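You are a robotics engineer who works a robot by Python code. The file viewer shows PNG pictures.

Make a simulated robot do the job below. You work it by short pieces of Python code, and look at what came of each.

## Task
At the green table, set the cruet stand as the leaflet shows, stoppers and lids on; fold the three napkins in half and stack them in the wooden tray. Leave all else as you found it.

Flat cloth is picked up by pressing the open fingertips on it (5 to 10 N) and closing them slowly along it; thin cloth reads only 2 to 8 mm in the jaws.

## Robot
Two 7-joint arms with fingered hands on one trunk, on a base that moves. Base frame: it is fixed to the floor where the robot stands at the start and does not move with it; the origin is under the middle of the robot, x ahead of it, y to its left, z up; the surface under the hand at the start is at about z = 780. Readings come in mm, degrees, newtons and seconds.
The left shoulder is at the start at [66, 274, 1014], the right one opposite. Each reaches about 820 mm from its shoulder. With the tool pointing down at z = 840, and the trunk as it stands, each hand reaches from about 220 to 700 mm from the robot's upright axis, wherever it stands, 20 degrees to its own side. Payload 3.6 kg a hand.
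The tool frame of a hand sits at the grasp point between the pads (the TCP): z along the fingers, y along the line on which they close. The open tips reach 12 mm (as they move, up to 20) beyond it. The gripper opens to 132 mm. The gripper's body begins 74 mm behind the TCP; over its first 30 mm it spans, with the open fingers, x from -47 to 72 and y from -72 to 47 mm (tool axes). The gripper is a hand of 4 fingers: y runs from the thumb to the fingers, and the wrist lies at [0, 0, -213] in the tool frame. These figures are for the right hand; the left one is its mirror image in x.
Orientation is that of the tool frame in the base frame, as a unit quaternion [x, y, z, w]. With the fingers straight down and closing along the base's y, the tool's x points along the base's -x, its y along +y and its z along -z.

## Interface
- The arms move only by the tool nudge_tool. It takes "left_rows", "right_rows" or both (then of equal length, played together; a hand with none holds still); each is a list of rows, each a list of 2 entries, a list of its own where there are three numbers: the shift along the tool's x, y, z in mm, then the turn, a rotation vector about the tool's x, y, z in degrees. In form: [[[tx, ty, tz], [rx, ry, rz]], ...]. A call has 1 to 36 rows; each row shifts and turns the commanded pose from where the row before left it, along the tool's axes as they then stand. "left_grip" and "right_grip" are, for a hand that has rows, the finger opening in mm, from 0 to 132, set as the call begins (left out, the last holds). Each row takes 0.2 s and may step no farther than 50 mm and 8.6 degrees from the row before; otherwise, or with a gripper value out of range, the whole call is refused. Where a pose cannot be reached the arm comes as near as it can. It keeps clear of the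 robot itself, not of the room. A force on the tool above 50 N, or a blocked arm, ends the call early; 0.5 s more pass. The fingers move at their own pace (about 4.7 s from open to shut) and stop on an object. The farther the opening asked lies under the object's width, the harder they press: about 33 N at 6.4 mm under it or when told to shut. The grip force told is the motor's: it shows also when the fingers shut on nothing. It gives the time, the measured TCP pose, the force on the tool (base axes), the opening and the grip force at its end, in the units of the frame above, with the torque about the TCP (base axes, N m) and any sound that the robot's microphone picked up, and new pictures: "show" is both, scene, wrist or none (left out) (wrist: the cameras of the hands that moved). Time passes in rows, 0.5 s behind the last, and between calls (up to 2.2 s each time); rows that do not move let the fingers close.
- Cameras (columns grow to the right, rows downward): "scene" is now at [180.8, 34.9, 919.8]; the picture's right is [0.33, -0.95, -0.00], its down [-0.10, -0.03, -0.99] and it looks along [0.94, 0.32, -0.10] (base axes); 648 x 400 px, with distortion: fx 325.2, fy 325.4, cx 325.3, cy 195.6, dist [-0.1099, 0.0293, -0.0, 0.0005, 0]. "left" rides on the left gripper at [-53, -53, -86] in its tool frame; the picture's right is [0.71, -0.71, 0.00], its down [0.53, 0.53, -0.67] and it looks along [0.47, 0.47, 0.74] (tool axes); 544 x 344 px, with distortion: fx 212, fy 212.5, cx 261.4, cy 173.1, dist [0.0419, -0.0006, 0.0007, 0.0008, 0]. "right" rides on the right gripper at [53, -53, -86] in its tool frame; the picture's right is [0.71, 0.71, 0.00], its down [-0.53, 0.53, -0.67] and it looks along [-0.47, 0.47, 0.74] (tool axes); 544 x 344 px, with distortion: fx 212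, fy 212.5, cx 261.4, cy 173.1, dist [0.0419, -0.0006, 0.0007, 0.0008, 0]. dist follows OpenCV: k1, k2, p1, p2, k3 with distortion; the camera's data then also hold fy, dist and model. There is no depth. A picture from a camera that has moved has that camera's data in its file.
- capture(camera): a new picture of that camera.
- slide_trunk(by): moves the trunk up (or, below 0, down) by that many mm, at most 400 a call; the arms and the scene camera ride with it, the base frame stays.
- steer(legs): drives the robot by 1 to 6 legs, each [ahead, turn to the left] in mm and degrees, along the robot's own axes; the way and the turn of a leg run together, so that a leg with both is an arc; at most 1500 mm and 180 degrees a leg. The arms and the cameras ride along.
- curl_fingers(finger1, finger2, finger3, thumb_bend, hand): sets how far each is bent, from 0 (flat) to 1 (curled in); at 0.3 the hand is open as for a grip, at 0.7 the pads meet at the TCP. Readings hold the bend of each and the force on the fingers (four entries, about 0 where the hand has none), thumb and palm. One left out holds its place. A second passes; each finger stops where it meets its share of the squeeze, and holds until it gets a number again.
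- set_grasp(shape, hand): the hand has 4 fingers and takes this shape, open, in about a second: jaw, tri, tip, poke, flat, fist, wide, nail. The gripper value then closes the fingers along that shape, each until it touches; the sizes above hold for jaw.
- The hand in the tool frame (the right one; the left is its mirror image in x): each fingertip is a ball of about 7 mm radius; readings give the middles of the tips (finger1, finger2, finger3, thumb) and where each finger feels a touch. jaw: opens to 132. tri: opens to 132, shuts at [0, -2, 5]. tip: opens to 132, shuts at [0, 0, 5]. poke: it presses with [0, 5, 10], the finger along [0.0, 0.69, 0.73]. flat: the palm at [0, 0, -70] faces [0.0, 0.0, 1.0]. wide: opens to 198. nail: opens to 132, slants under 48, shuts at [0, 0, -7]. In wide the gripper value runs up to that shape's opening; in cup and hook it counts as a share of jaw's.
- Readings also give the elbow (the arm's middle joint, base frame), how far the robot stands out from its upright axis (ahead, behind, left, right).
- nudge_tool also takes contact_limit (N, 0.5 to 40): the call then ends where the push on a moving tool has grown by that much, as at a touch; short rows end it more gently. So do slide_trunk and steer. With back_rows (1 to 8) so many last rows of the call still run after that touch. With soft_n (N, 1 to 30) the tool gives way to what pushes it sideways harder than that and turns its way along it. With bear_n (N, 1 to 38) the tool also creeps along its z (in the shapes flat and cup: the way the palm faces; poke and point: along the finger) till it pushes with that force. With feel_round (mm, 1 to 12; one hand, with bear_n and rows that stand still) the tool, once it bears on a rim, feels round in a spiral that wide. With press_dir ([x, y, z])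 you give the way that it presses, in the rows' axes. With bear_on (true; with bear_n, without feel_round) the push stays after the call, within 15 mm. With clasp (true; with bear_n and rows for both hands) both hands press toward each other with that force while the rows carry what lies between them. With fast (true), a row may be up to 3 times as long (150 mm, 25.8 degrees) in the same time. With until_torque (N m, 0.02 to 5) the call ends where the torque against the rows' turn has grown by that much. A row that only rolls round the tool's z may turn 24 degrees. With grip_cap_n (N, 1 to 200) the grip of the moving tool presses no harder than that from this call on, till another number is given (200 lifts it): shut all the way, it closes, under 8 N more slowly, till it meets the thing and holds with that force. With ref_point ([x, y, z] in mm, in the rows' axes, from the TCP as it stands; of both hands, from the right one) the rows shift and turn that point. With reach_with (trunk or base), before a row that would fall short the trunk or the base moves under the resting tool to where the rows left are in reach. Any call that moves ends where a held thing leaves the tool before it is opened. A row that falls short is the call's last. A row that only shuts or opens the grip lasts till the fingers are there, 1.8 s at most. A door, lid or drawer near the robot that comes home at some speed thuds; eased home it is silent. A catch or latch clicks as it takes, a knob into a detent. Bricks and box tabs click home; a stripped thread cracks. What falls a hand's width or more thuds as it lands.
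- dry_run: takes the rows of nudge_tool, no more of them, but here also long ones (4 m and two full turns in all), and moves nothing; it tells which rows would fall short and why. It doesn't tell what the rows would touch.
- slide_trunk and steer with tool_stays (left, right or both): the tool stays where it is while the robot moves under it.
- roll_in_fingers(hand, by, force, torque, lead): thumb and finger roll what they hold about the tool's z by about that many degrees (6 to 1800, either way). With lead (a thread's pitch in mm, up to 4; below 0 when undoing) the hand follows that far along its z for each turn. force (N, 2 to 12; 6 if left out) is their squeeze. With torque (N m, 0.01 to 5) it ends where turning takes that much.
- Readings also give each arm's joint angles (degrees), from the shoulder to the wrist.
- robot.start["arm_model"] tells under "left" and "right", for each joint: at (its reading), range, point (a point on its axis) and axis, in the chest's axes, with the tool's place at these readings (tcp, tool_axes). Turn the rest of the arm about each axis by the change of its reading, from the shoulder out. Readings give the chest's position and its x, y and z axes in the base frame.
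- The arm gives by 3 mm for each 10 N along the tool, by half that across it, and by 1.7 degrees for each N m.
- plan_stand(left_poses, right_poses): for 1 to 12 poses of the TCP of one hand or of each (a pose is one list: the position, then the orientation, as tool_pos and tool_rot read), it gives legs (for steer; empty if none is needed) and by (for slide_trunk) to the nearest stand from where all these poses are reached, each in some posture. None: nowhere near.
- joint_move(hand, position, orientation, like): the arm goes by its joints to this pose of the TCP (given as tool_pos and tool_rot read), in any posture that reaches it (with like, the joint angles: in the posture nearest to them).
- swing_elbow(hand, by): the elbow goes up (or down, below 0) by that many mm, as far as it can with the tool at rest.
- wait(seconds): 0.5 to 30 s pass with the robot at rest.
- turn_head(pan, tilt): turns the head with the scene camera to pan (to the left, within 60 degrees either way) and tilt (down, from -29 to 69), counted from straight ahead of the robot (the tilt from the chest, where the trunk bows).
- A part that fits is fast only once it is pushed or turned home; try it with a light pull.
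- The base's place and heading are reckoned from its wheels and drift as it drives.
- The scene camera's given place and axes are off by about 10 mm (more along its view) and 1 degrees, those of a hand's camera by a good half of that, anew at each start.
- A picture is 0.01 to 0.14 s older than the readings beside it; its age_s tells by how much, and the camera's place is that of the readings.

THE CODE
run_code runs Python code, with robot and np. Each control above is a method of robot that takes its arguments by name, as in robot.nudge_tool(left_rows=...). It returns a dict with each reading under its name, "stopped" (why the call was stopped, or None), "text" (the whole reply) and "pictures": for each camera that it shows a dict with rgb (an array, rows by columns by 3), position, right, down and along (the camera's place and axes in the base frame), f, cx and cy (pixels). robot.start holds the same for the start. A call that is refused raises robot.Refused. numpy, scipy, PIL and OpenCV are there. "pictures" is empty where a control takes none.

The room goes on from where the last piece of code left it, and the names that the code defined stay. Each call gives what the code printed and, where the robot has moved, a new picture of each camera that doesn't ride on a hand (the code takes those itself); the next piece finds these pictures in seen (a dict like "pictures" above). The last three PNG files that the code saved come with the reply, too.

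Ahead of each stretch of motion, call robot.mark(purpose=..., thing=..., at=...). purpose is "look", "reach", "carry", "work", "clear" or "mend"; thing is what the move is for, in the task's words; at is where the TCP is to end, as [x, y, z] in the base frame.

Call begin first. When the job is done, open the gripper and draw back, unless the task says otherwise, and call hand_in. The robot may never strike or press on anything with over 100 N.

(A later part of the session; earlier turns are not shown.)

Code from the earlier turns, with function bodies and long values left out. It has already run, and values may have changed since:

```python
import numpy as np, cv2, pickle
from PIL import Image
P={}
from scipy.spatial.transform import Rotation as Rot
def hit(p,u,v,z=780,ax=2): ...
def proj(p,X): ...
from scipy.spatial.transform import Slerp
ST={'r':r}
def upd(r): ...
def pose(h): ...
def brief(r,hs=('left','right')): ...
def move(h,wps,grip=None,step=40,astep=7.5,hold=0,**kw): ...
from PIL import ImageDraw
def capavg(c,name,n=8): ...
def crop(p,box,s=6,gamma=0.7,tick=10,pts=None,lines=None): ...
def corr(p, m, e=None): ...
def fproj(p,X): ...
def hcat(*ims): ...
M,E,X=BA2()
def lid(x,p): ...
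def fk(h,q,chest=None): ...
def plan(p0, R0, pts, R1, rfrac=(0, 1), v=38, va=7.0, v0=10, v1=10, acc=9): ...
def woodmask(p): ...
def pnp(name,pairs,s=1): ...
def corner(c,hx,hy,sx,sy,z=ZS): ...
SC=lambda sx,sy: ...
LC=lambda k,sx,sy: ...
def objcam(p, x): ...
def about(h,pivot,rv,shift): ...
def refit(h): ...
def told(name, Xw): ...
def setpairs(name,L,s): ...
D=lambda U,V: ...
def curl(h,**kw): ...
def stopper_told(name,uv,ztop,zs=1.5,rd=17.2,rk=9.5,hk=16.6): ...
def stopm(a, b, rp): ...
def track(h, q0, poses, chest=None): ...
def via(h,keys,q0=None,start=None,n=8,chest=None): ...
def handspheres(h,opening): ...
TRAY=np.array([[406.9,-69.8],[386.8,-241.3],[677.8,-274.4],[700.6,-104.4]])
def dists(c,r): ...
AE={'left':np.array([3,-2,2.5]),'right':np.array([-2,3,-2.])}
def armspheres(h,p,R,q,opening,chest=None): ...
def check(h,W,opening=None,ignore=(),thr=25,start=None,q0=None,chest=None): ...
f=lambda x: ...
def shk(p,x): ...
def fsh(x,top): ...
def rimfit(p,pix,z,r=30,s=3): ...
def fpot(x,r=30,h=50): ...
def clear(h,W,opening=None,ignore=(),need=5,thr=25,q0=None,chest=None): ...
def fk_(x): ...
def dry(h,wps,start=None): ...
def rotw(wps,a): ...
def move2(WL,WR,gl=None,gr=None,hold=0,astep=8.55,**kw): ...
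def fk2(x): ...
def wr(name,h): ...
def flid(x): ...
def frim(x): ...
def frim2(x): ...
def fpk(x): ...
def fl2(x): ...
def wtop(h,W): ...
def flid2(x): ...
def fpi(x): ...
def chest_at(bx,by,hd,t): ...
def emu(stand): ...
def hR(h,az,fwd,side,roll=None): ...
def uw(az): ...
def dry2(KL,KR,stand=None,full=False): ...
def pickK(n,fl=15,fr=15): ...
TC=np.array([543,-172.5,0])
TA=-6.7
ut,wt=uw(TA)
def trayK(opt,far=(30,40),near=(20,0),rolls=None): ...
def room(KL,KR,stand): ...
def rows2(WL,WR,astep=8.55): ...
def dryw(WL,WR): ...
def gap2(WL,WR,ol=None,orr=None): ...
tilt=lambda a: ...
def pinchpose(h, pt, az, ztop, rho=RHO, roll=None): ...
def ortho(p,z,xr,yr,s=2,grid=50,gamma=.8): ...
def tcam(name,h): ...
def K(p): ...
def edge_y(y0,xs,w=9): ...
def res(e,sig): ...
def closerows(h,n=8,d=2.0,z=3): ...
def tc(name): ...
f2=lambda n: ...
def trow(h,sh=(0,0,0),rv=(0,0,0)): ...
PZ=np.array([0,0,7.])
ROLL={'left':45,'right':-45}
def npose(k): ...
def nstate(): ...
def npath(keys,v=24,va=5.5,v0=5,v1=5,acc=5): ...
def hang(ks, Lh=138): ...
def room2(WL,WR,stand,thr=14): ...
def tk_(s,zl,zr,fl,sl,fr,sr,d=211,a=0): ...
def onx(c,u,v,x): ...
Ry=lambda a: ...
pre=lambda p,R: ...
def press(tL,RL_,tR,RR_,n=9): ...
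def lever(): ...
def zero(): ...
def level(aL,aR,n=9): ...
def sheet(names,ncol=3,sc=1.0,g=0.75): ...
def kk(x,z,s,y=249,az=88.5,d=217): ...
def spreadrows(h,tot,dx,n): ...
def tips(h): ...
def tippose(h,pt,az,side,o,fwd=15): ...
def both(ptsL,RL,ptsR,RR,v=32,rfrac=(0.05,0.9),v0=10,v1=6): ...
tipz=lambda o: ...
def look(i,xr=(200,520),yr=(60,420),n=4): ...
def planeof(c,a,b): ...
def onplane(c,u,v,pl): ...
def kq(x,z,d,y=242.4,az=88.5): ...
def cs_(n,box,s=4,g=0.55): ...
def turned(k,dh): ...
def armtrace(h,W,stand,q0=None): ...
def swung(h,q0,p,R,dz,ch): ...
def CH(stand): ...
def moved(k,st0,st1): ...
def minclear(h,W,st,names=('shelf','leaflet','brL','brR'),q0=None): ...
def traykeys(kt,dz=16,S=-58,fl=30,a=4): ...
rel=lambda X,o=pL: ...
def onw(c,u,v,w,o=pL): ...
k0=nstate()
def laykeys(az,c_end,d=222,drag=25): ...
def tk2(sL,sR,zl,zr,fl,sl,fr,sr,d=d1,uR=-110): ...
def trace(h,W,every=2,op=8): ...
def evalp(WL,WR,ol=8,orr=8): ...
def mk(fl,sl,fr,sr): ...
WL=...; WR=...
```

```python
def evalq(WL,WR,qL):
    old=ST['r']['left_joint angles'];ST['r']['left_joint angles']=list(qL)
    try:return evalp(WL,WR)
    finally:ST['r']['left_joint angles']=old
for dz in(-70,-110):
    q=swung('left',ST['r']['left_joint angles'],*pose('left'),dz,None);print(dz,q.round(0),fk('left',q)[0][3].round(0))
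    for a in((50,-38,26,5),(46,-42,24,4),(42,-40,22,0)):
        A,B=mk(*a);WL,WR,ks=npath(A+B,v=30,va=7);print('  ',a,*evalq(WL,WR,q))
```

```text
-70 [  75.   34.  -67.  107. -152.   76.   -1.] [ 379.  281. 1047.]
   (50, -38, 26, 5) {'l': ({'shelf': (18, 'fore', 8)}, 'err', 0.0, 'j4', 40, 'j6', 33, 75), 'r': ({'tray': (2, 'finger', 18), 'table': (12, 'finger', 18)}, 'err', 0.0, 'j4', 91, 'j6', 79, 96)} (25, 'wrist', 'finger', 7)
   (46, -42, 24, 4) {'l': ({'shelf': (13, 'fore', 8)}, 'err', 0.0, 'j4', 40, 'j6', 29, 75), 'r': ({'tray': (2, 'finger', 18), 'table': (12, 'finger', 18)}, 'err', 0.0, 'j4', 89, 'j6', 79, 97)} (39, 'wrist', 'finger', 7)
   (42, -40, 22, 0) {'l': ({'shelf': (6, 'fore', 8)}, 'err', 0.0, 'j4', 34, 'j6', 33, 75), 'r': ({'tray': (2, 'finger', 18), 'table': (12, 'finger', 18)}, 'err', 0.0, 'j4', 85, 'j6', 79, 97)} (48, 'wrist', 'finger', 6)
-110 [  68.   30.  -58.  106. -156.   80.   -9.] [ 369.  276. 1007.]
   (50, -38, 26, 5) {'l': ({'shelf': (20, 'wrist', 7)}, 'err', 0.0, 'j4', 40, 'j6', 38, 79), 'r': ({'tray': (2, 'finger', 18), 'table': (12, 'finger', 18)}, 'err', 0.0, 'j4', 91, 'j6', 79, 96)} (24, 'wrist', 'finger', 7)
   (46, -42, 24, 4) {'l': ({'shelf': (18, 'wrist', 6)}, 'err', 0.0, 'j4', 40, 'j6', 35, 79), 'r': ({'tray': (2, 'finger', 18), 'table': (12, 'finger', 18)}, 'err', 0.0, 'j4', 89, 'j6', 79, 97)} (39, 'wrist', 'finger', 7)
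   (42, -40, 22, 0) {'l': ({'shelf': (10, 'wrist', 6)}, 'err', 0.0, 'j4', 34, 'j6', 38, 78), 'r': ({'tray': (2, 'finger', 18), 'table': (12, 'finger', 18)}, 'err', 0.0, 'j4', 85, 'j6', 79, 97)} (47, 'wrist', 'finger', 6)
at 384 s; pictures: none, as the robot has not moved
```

```python
robot.mark(purpose='carry',thing='pink napkin',at=[650,-122,938])
r=upd(robot.swing_elbow(hand='left',by=-90));brief(r,['left'])
k0=nstate();A,B=mk(50,-38,26,5)
WL,WR,ks=npath(A,v=18,va=4.5,v0=4,v1=4,acc=3);o,g=evalp(WL,WR);print(len(WL),o,g)
assert o['l'][0].get('shelf',(99,))[0]>=12 and g[0]>15 and dryw(WL,WR)
r=move2(WL,WR,hold=1)
look(102,None,n=1);print(nstate())
```

```text
t 385.5 stopped None
left [515.3, -91.8, 935.0] [0.111, 0.886, -0.168, 0.417] F [2.2, -1.9, -2.1] T [0.03, 0.01, 0.06] open 0.0 g 14.7 ff [0.0, 0.1, 0.0, 0.0, 0.0, 0.1] q [70.8, 31.7, -61.8, 106.6, -153.7, 78.7, -5.9] elb [373.9, 278.0, 1024.0]
16 {'l': ({'shelf': (19, 'wrist', 9)}, 'err', 0.0, 'j4', 72, 'j6', 36, 77), 'r': ({}, 'err', 0.0, 'j4', 91, 'j6', 91, 97)} (24, 'wrist', 'finger', 11)
16 rows: every row is in reach
t 389.2 stopped None
left [650.5, -115.3, 940.9] [0.313, 0.809, -0.183, 0.462] F [0.9, -2.4, -2.5] T [-0.03, -0.08, 0.11] open 0.0 g 15.0 ff [0.1, 0.0, 0.0, 0.0, 0.0, 0.1] q [78.8, 32.5, -68.7, 73.7, -136.5, 37.7, -44.0] elb [382.0, 267.0, 1063.9]
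right [446.7, -65.1, 930.9] [-0.236, 0.944, -0.076, 0.218] F [1.1, 0.3, -0.2] T [-0.09, 0.05, -0.01] open 0.0 g 8.9 ff [0.0, 0.0, 0.0, 0.0, 0.0, 0.1] q [88.3, 19.4, -66.9, 92.8, 59.9, -91.7, -43.1] elb [256.1, -329.0, 1095.0]
["left joints allow a turn about the tool's z of: [210.0, -260.0]", "right joints allow a turn about the tool's z of: [240.0, -130.0]"]
[551.78 -91.64 -15.12 221.08 940.86 925.35  49.83 -38.35  26.26   4.96]
at 390 s; pictures: scene, h.png, s.png
```

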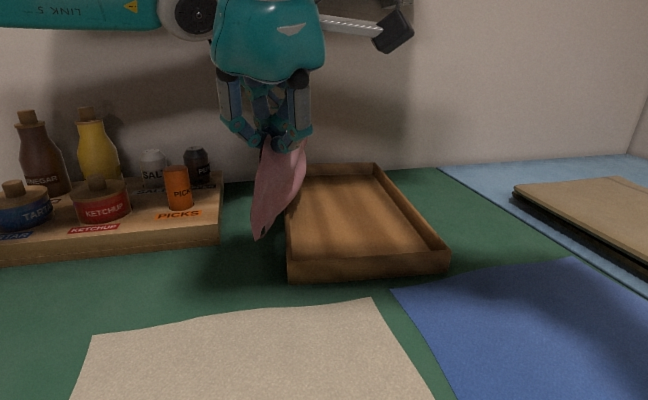

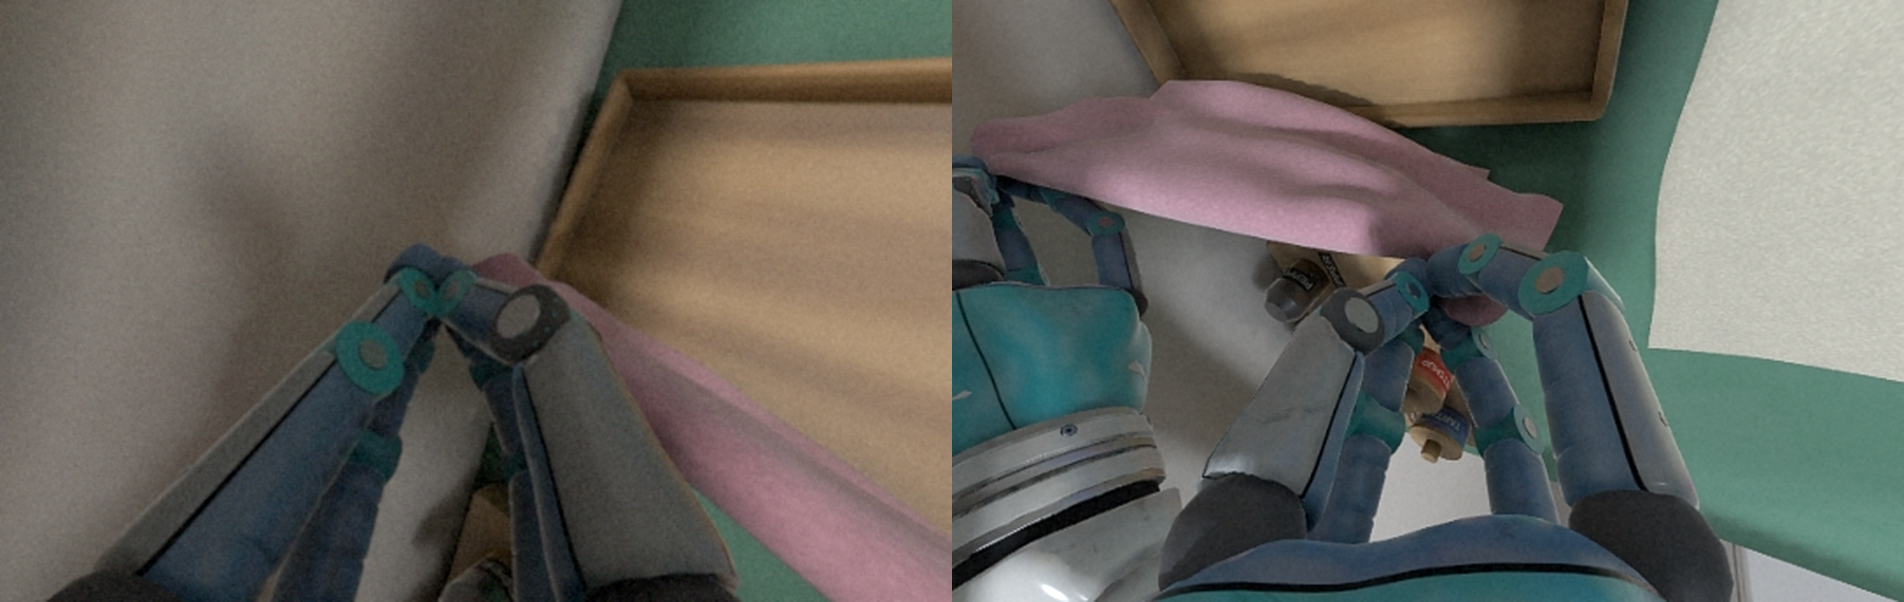

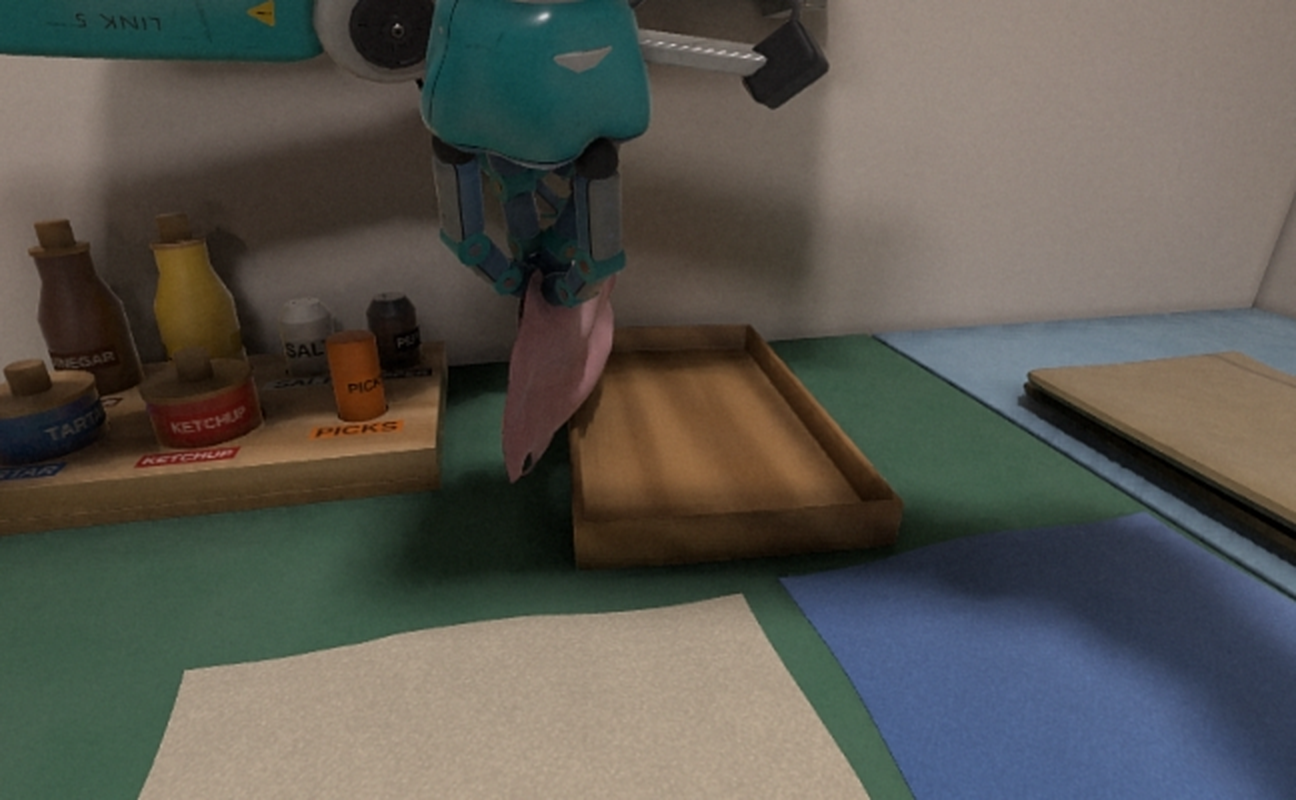

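```python
capavg('scene','s103',3);capavg('right','r103',2)
hcat(crop(P['s103'],(235,120,325,260),7,gamma=0.55),crop(P['r103'],(230,40,380,180),7,gamma=0.6)).save('a.png')
cs=corr(P['s103'],M['scene'],E['s53']);cr=tc('r103')
tr=lambda X:np.array([(X-TC)@ut,(X-TC)@wt,X[2]]).round(0)
for nm,uv in(('FR',(348.6,117)),('NR',(306,97)),('FL',(123,47))):
    print(nm,[(z,tr(hit(cr,*uv,z))[:2].tolist(),proj(cs,hit(cr,*uv,z))[0].round(0).tolist()) for z in(785,800,815,830)])
print('tray near-left rim corner by right cam',hit(cr,(1605-952)/1.75,120/1.75,807).round(1))
```

```text
FR [(785, [-133.0, 147.0], [232.0, 277.0]), (800, [-135.0, 138.0], [239.0, 266.0]), (815, [-137.0, 130.0], [247.0, 254.0]), (830, [-139.0, 121.0], [254.0, 241.0])]
NR [(785, [-88.0, 126.0], [256.0, 251.0]), (800, [-93.0, 118.0], [261.0, 242.0]), (815, [-98.0, 111.0], [267.0, 232.0]), (830, [-103.0, 104.0], [273.0, 222.0])]
FL [(785, [175.0, 61.0], [298.0, 171.0]), (800, [152.0, 58.0], [300.0, 168.0]), (815, [129.0, 56.0], [303.0, 164.0]), (830, [106.0, 53.0], [305.0, 159.0])]
tray near-left rim corner by right cam [404.4 -64.7 807. ]
at 394 s; pictures: a.png
```

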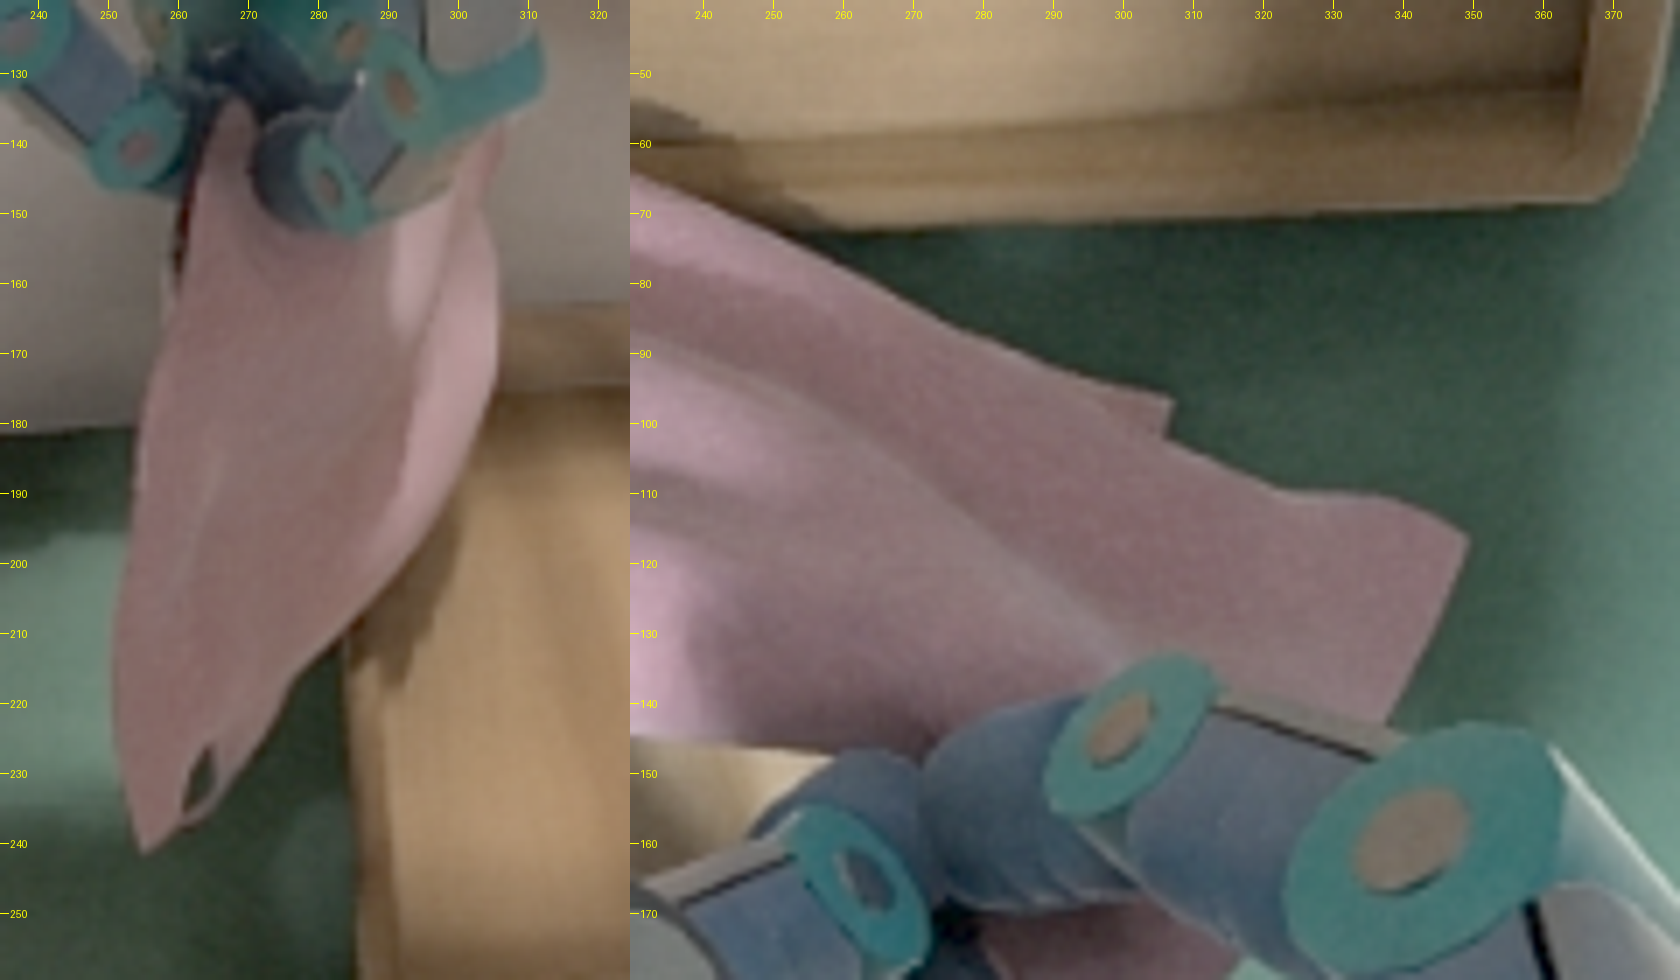

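```python
DT=np.array([-1.,5,0]);TC=TC+DT;TRAY=TRAY+DT[:2]
k0=nstate();U=-103
keys=[k0,tk2(62,66,932,918,50,-38,25,4,uR=U),tk2(62,44,918,903,50,-38,24,4,uR=U),tk2(56,31,900,880,49,-37,22,3,uR=U),tk2(34,10,882,858,48,-36,19,2,uR=U),tk2(2,-20,856,822,46,-33,14,1,uR=U),tk2(-14,-36,846,799,45,-32,10,0,uR=U)]
WL,WR,ks=npath(keys,v=13,va=4,v0=4,v1=3,acc=3);o,g=evalp(WL,WR);print(len(WL),o,g)
assert o['l'][0].get('shelf',(99,))[0]>=12 and g[0]>15 and min([v[0] for h in 'lr' for v in o[h][0].values()]+[99])>3 and dryw(WL,WR)
robot.mark(purpose='carry',thing='pink napkin',at=[round(float(v)) for v in WR[-1][0]])
r=move2(WL,WR,hold=1)
def trayview(p,z=787,s=3.5):
    # top view in tray axes: u up, w to the left
    uu,ww=np.meshgrid(np.arange(175,-175,-1/s),np.arange(150,-130,-1/s),indexing='ij');X=TC+uu[...,None]*ut+ww[...,None]*wt+[0,0,z];X=X.reshape(-1,3)
    uv=fproj(p,X);uv[(X-p['position'])@p['along']<5]=-9;uv=uv.reshape(*uu.shape,2).astype(np.float32)
    im=Image.fromarray((255*(cv2.remap(p['rgb'],uv[...,0],uv[...,1],cv2.INTER_CUBIC)/255.)**.7).astype(np.uint8));d=ImageDraw.Draw(im)
    for a in range(-150,151,50):
        d.text((2,(175-a)*s-10),str(a),fill=(255,255,0))
        for b in range(-100,101,50):x,y=(150-b)*s,(175-a)*s;d.line([(x-4,y),(x+4,y)],fill=(255,255,0));d.line([(x,y-4),(x,y+4)],fill=(255,255,0))
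    for b in range(-100,101,50):d.text(((150-b)*s,2),str(b),fill=(255,255,0))
    d.rectangle([(150-80.5)*s,(175-141.5)*s,(150+80.5)*s,(175+141.5)*s],outline=(0,255,255));return im
import cv2
look(104,None,n=2);print(nstate())
hcat(trayview(corr(P['s104'],M['scene'],E['s53']),s=3),trayview(tc('r104'),s=3)).save('o.png')
```

```text
18 {'l': ({'shelf': (21, 'wrist', 0)}, 'err', 0.0, 'j4', 42, 'j6', 38, 49), 'r': ({'tray': (7, 'finger', 17), 'table': (13, 'finger', 17)}, 'err', 0.0, 'j4', 88, 'j6', 80, 90)} (39, 'wrist', 'body', 17)
18 rows: every row is in reach
t 401.1 stopped None
left [642.7, -191.2, 845.8] [0.247, 0.86, -0.097, 0.437] F [1.7, -1.7, -2.2] T [0.03, 0.02, 0.03] open 0.0 g 14.4 ff [0.0, 0.0, 0.1, 0.0, 0.0, 0.0] q [79.5, 6.0, -70.6, 42.7, -147.5, 42.7, -35.7] elb [342.9, 133.1, 1026.0]
right [438.2, -193.3, 806.8] [-0.375, 0.923, -0.034, 0.079] F [1.3, 0.5, 2.7] T [-0.03, 0.02, 0.02] open 0.0 g 16.6 ff [0.0, 0.1, 0.0, 0.0, 0.0, 0.0] q [74.5, 33.0, -71.1, 88.9, 69.3, -81.5, -76.8] elb [218.0, -415.9, 1041.0]
["left joints allow a turn about the tool's z of: [160.0, -220.0]", "right joints allow a turn about the tool's z of: [220.0, -100.0]"]
[ 542.91 -192.85   -1.07  220.59  845.1   800.6    45.24  -31.61    9.87   -0.02]
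at 403 s; pictures: scene, h.png, s.png, o.png
```

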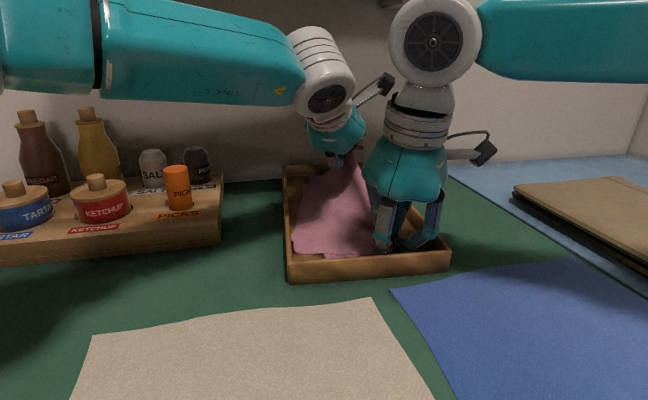

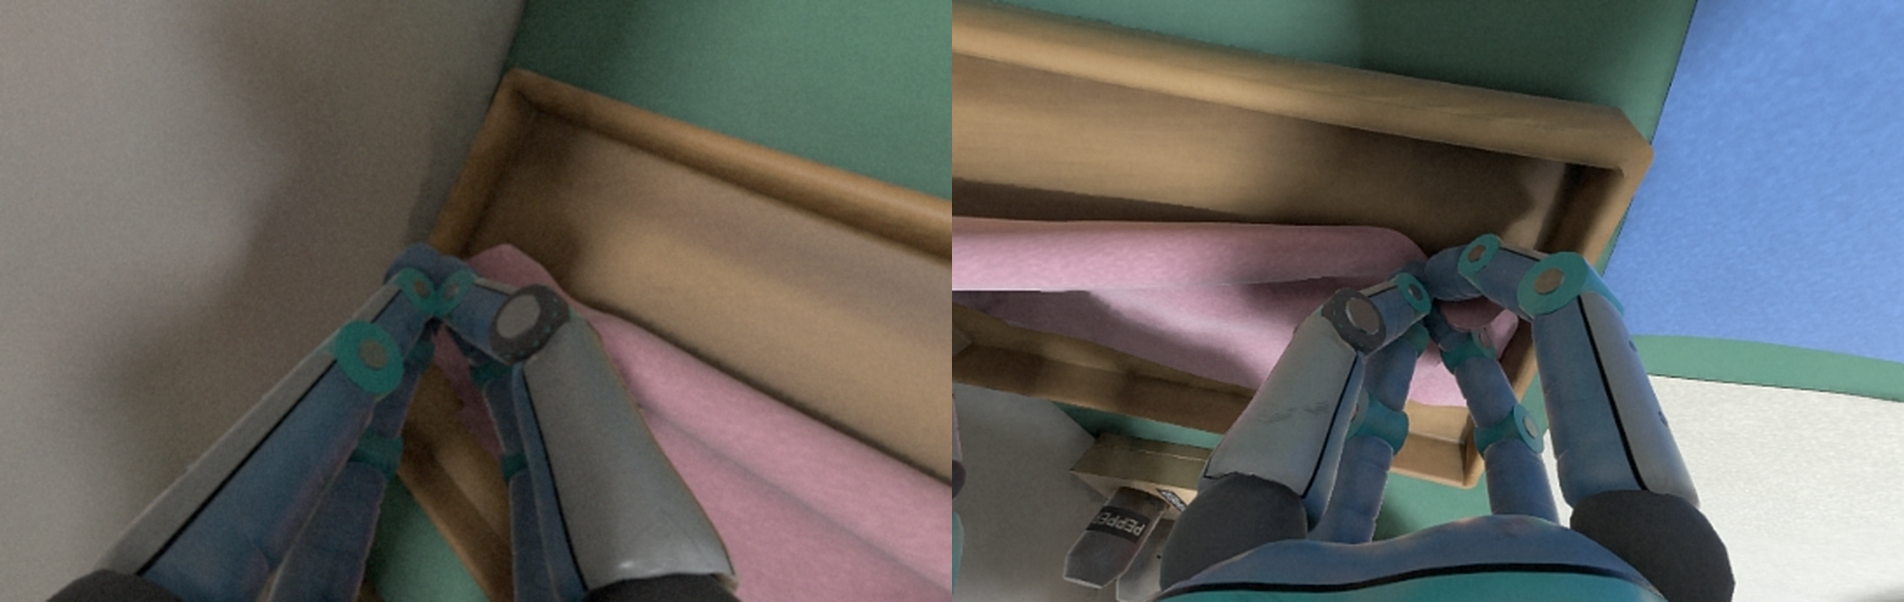

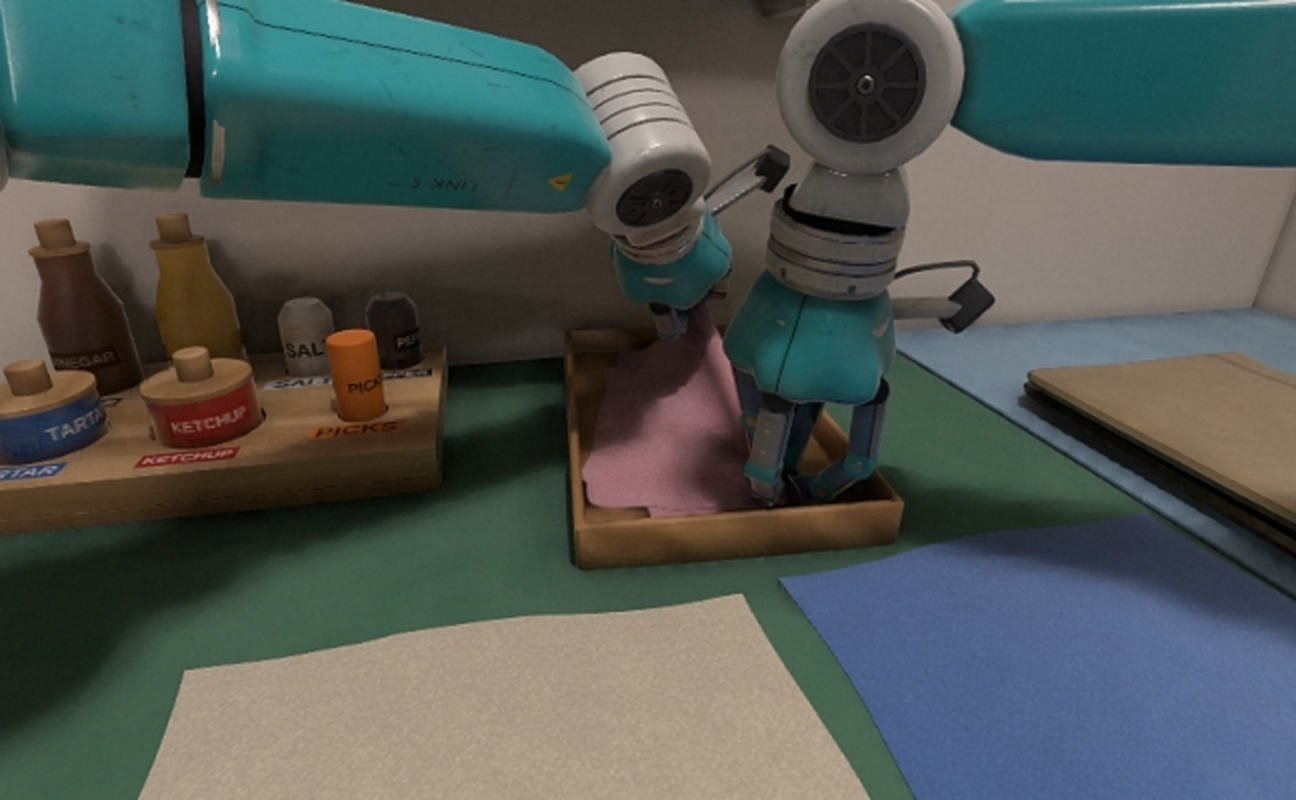

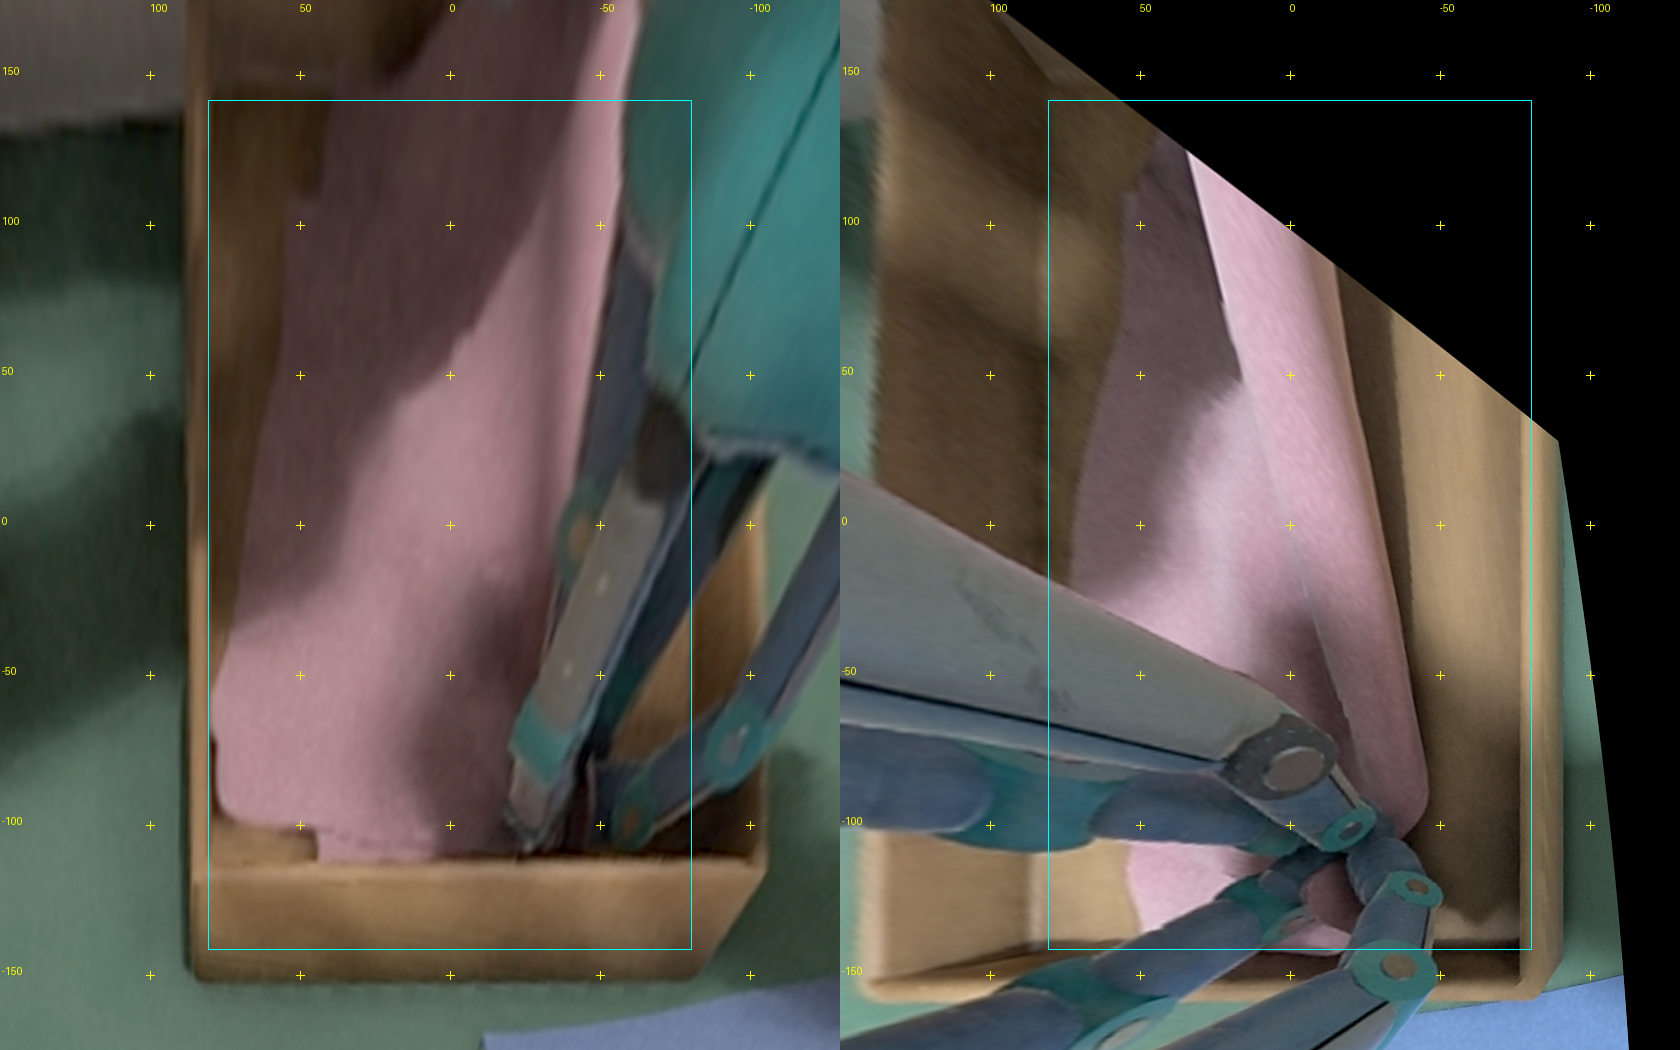

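```python
def tw(u,s):return (TC+ut*u+wt*s)[:2]
tr=lambda X:np.array([(X-TC)@ut,(X-TC)@wt,X[2]]).round(1)
robot.mark(purpose='clear',thing='pink napkin',at=[478,-142,832])
r=upd(robot.nudge_tool(right_rows=[trow('right',(0,0,1.5))]*3,right_grip=15));brief(r,['right'])
OPR=66;AZ=TA-8
tR,RR_=pinchpose('right',tw(-88,20),AZ,788.5,OPR/2+7,-45);p=pose('right')[0]
W=plan(*pose('right'),[p+[3,1,16],(p+tR)/2+[0,0,27],tR+[0,0,22]],RR_,(.1,1),9,v0=4,v1=3)
clear('right',W[:3],30,need=3);clear('right',W[3:],OPR,need=3);assert gap2([pose('left')],W,8,OPR)>10
robot.mark(purpose='reach',thing='pink napkin',at=[round(float(v)) for v in tR])
r=move('right',W,grip=OPR,astep=8.55,hold=1)
def tlook(i,cams='sr',n=3):
    look(i,None,n)
    hcat(*[trayview(corr(P['s%d'%i],M['scene'],E['s53']) if c=='s' else tc('%s%d'%(c,i)),s=3 if len(cams)<3 else 2.3) for c in cams]).save('o.png')
tlook(105);print([tr(t) for t in tips('right')])
```

```text
t 404.3 stopped None
right [438.3, -193.4, 809.5] [-0.375, 0.923, -0.034, 0.079] F [0.2, 0.1, -0.1] T [-0.03, 0.03, 0.02] open 14.8 g 0.1 ff [0.0, 0.0, 0.0, 0.1, 0.1, 0.0] q [74.8, 33.1, -70.9, 89.0, 69.6, -81.8, -76.8] elb [218.0, -416.0, 1043.0]
["right joints allow a turn about the tool's z of: [220.0, -100.0]"]
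3 rows; ikerr 0.0 q [ 77.  33. -70.  89.  70. -83. -74.] {'tray': (4.5, 'finger', 0), 'table': (20.0, 'finger', 0)}
7 rows; ikerr 0.0 q [ 80.  22. -71.  75.  65. -83. -64.] {'tray': (17.3, 'finger', 0)}
gap between arms (-29, 'wrist', 'body', 9)
Traceback (most recent call last):
  File "code218", line 8, in <module>
    clear('right',W[:3],30,need=3);clear('right',W[3:],OPR,need=3);assert gap2([pose('left')],W,8,OPR)>10
                                                                          ^^^^^^^^^^^^^^^^^^^^^^^^^^^^^^^
AssertionError
at 404 s; pictures: scene
```

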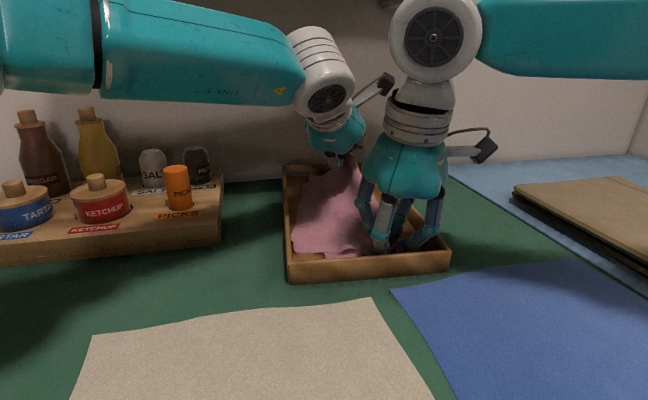

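```python
def handat(h,pt,az,fwd,side):
    R=hR(h,az,fwd,side,ROLL[h]);return np.array(pt,float)-AE[h]-R.apply(PZ),R
def pairpose(h,pt,az,z,o,fwd,side=0):
    R=hR(h,az,fwd,side,ROLL[h]);rho=o/2+7;t=np.array([rho/2,-rho/2,5] if h=='left' else [rho/2,rho/2,5])
    return np.array([pt[0],pt[1],z])-R.apply(t)-AE[h],R
pLn=pose('left')[0]+AE['left']+pose('left')[1].apply(PZ);print(tr(pLn))
for fl,sl,fr in((30,-48,22),(26,-45,20),(32,-55,25),(25,-55,18)):
    a=handat('left',pLn,TA,fl,sl);b=handat('left',np.r_[tw(98,-41),802],TA,fl+3,sl+22)
    c=pairpose('right',tw(-88,20),TA-8,795.5,66,fr);d=pairpose('right',tw(-112,-7),TA,795.5,66,fr)
    def lin(A,B,n):s=Slerp([0,1],Rot.concatenate([A[1],B[1]]));return [(A[0]+(B[0]-A[0])*t,s(t),50) for t in np.linspace(0,1,n+1)[1:]]
    WL=lin(pose('left'),a,4)+[(*a,50)]+lin(a,b,4);WR=lin(pose('right'),(c[0]+[0,0,22],c[1]),4)+[(*c,50)]+lin(c,d,4)
    print((fl,sl,fr),*evalp(WL,WR,8,66));print('  ',dry2(WL,WR))
tlook(105)
```

```text
[111.7 -14.2 845.1]
(30, -48, 22) {'l': ({'table': (8, 'finger', 8), 'tray': (16, 'finger', 8)}, 'err', 9.2, 'j4', 11, 'j6', 30, 37), 'r': ({'table': (9, 'finger', 4), 'tray': (5, 'finger', 0)}, 'err', 0.0, 'j4', 81, 'j6', 78, 82)} (37, 'fore', 'body', 8)
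   left hand would fall short: row 9 (row 9: the arm is stretched; short by 13.0 mm and 6.0 degrees
(26, -45, 20) {'l': ({'table': (10, 'finger', 8), 'tray': (16, 'finger', 8)}, 'err', 18.1, 'j4', 11, 'j6', 34, 38), 'r': ({'table': (9, 'finger', 4), 'tray': (5, 'finger', 0)}, 'err', 0.0, 'j4', 79, 'j6', 78, 82)} (38, 'fore', 'wrist', 8)
   left hand would fall short: row 7, 8, 9 (row 7: the arm is stretched; short by 7.0 mm and 3.0 degrees
(32, -55, 25) {'l': ({'table': (6, 'finger', 8), 'tray': (17, 'finger', 8)}, 'err', 0.2, 'j4', 14, 'j6', 24, 36), 'r': ({'table': (9, 'finger', 4), 'tray': (4, 'finger', 0)}, 'err', 0.0, 'j4', 83, 'j6', 77, 82)} (39, 'wrist', 'body', 8)
   every row is in reach
(25, -55, 18) {'l': ({'table': (8, 'finger', 8), 'tray': (19, 'finger', 8)}, 'err', 10.0, 'j4', 10, 'j6', 29, 35), 'r': ({'table': (9, 'finger', 4), 'tray': (5, 'finger', 0)}, 'err', 0.0, 'j4', 77, 'j6', 79, 82)} (50, 'wrist', 'body', 0)
   left hand would fall short: row 8, 9 (row 8: the arm is stretched; short by 6.0 mm and 3.0 degrees
Traceback (most recent call last):
  File "code219", line 13, in <module>
    tlook(105)
    ^^^^^
NameError: name 'tlook' is not defined
at 404 s; pictures: scene
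```

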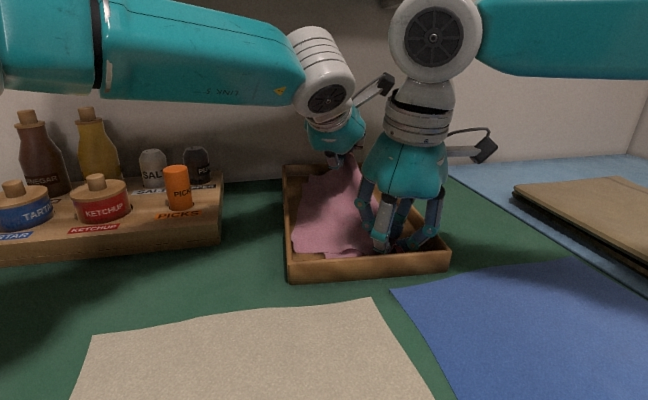

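```python
def tlook(i,cams='sr',n=3):
    look(i,None,n)
    hcat(*[trayview(corr(P['s%d'%i],M['scene'],E['s53']) if c=='s' else tc('%s%d'%(c,i)),s=3 if len(cams)<3 else 2.3) for c in cams]).save('o.png')
a=handat('left',pLn,TA,34,-52);c=pairpose('right',tw(-88,20),TA-8,795.5,66,25);p=pose('right')[0]
WR=plan(*pose('right'),[p+[3,1,16],(p+c[0])/2+[0,0,27],c[0]+[0,0,22]],c[1],(.1,1),9,v0=4,v1=3)
WL=lin(pose('left'),a,6);WL+=[WL[-1]]*(len(WR)-6)
o,g=evalp(WL,WR,8,50);print(o,g);o2,g2=evalp(WL,WR,8,15)
assert g[0]>12 and min([v[0] for h in 'lr' for v in o2[h][0].values()]+[99])>3 and dryw(WL,WR)
robot.mark(purpose='reach',thing='pink napkin',at=[round(float(v)) for v in c[0]])
r=move2(WL,WR,gr=66,hold=2)
tlook(105);print([tr(t) for t in tips('right')])
```

```text
{'l': ({}, 'err', 0.0, 'j4', 41, 'j6', 23, 38), 'r': ({'table': (19, 'finger', 0), 'tray': (0, 'finger', 0)}, 'err', 0.0, 'j4', 85, 'j6', 81, 82)} (42, 'body', 'finger', 9)
10 rows: every row is in reach
t 406.8 stopped None
left [644.6, -188.7, 845.1] [0.26, 0.829, -0.311, 0.386] F [0.8, -2.7, -2.6] T [-0.08, -0.09, 0.1] open 0.0 g 14.8 ff [0.0, 0.0, 0.0, 0.0, 0.1, 0.0] q [73.7, 13.3, -64.3, 42.8, -106.3, 22.0, -72.6] elb [354.9, 179.2, 1008.1]
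right [484.1, -145.8, 834.1] [-0.254, 0.943, -0.107, 0.186] F [0.2, 0.0, -0.7] T [-0.04, -0.02, 0.02] open 65.5 g 0.1 ff [0.0, 0.1, 0.0, 0.0, 0.0, 0.1] q [78.9, 24.0, -72.6, 85.6, 54.3, -82.5, -55.0] elb [240.0, -366.0, 1048.1]
["left joints allow a turn about the tool's z of: [100.0, -270.0]", "right joints allow a turn about the tool's z of: [260.0, -130.0]"]
[array([-91.4,  -7.3, 818.6]), array([-84. ,  48. , 818.9]), array([-33.9,  39.5, 842. ]), array([-40.3, -15.2, 840.8])]
at 411 s; pictures: scene, h.png, s.png, o.png
```

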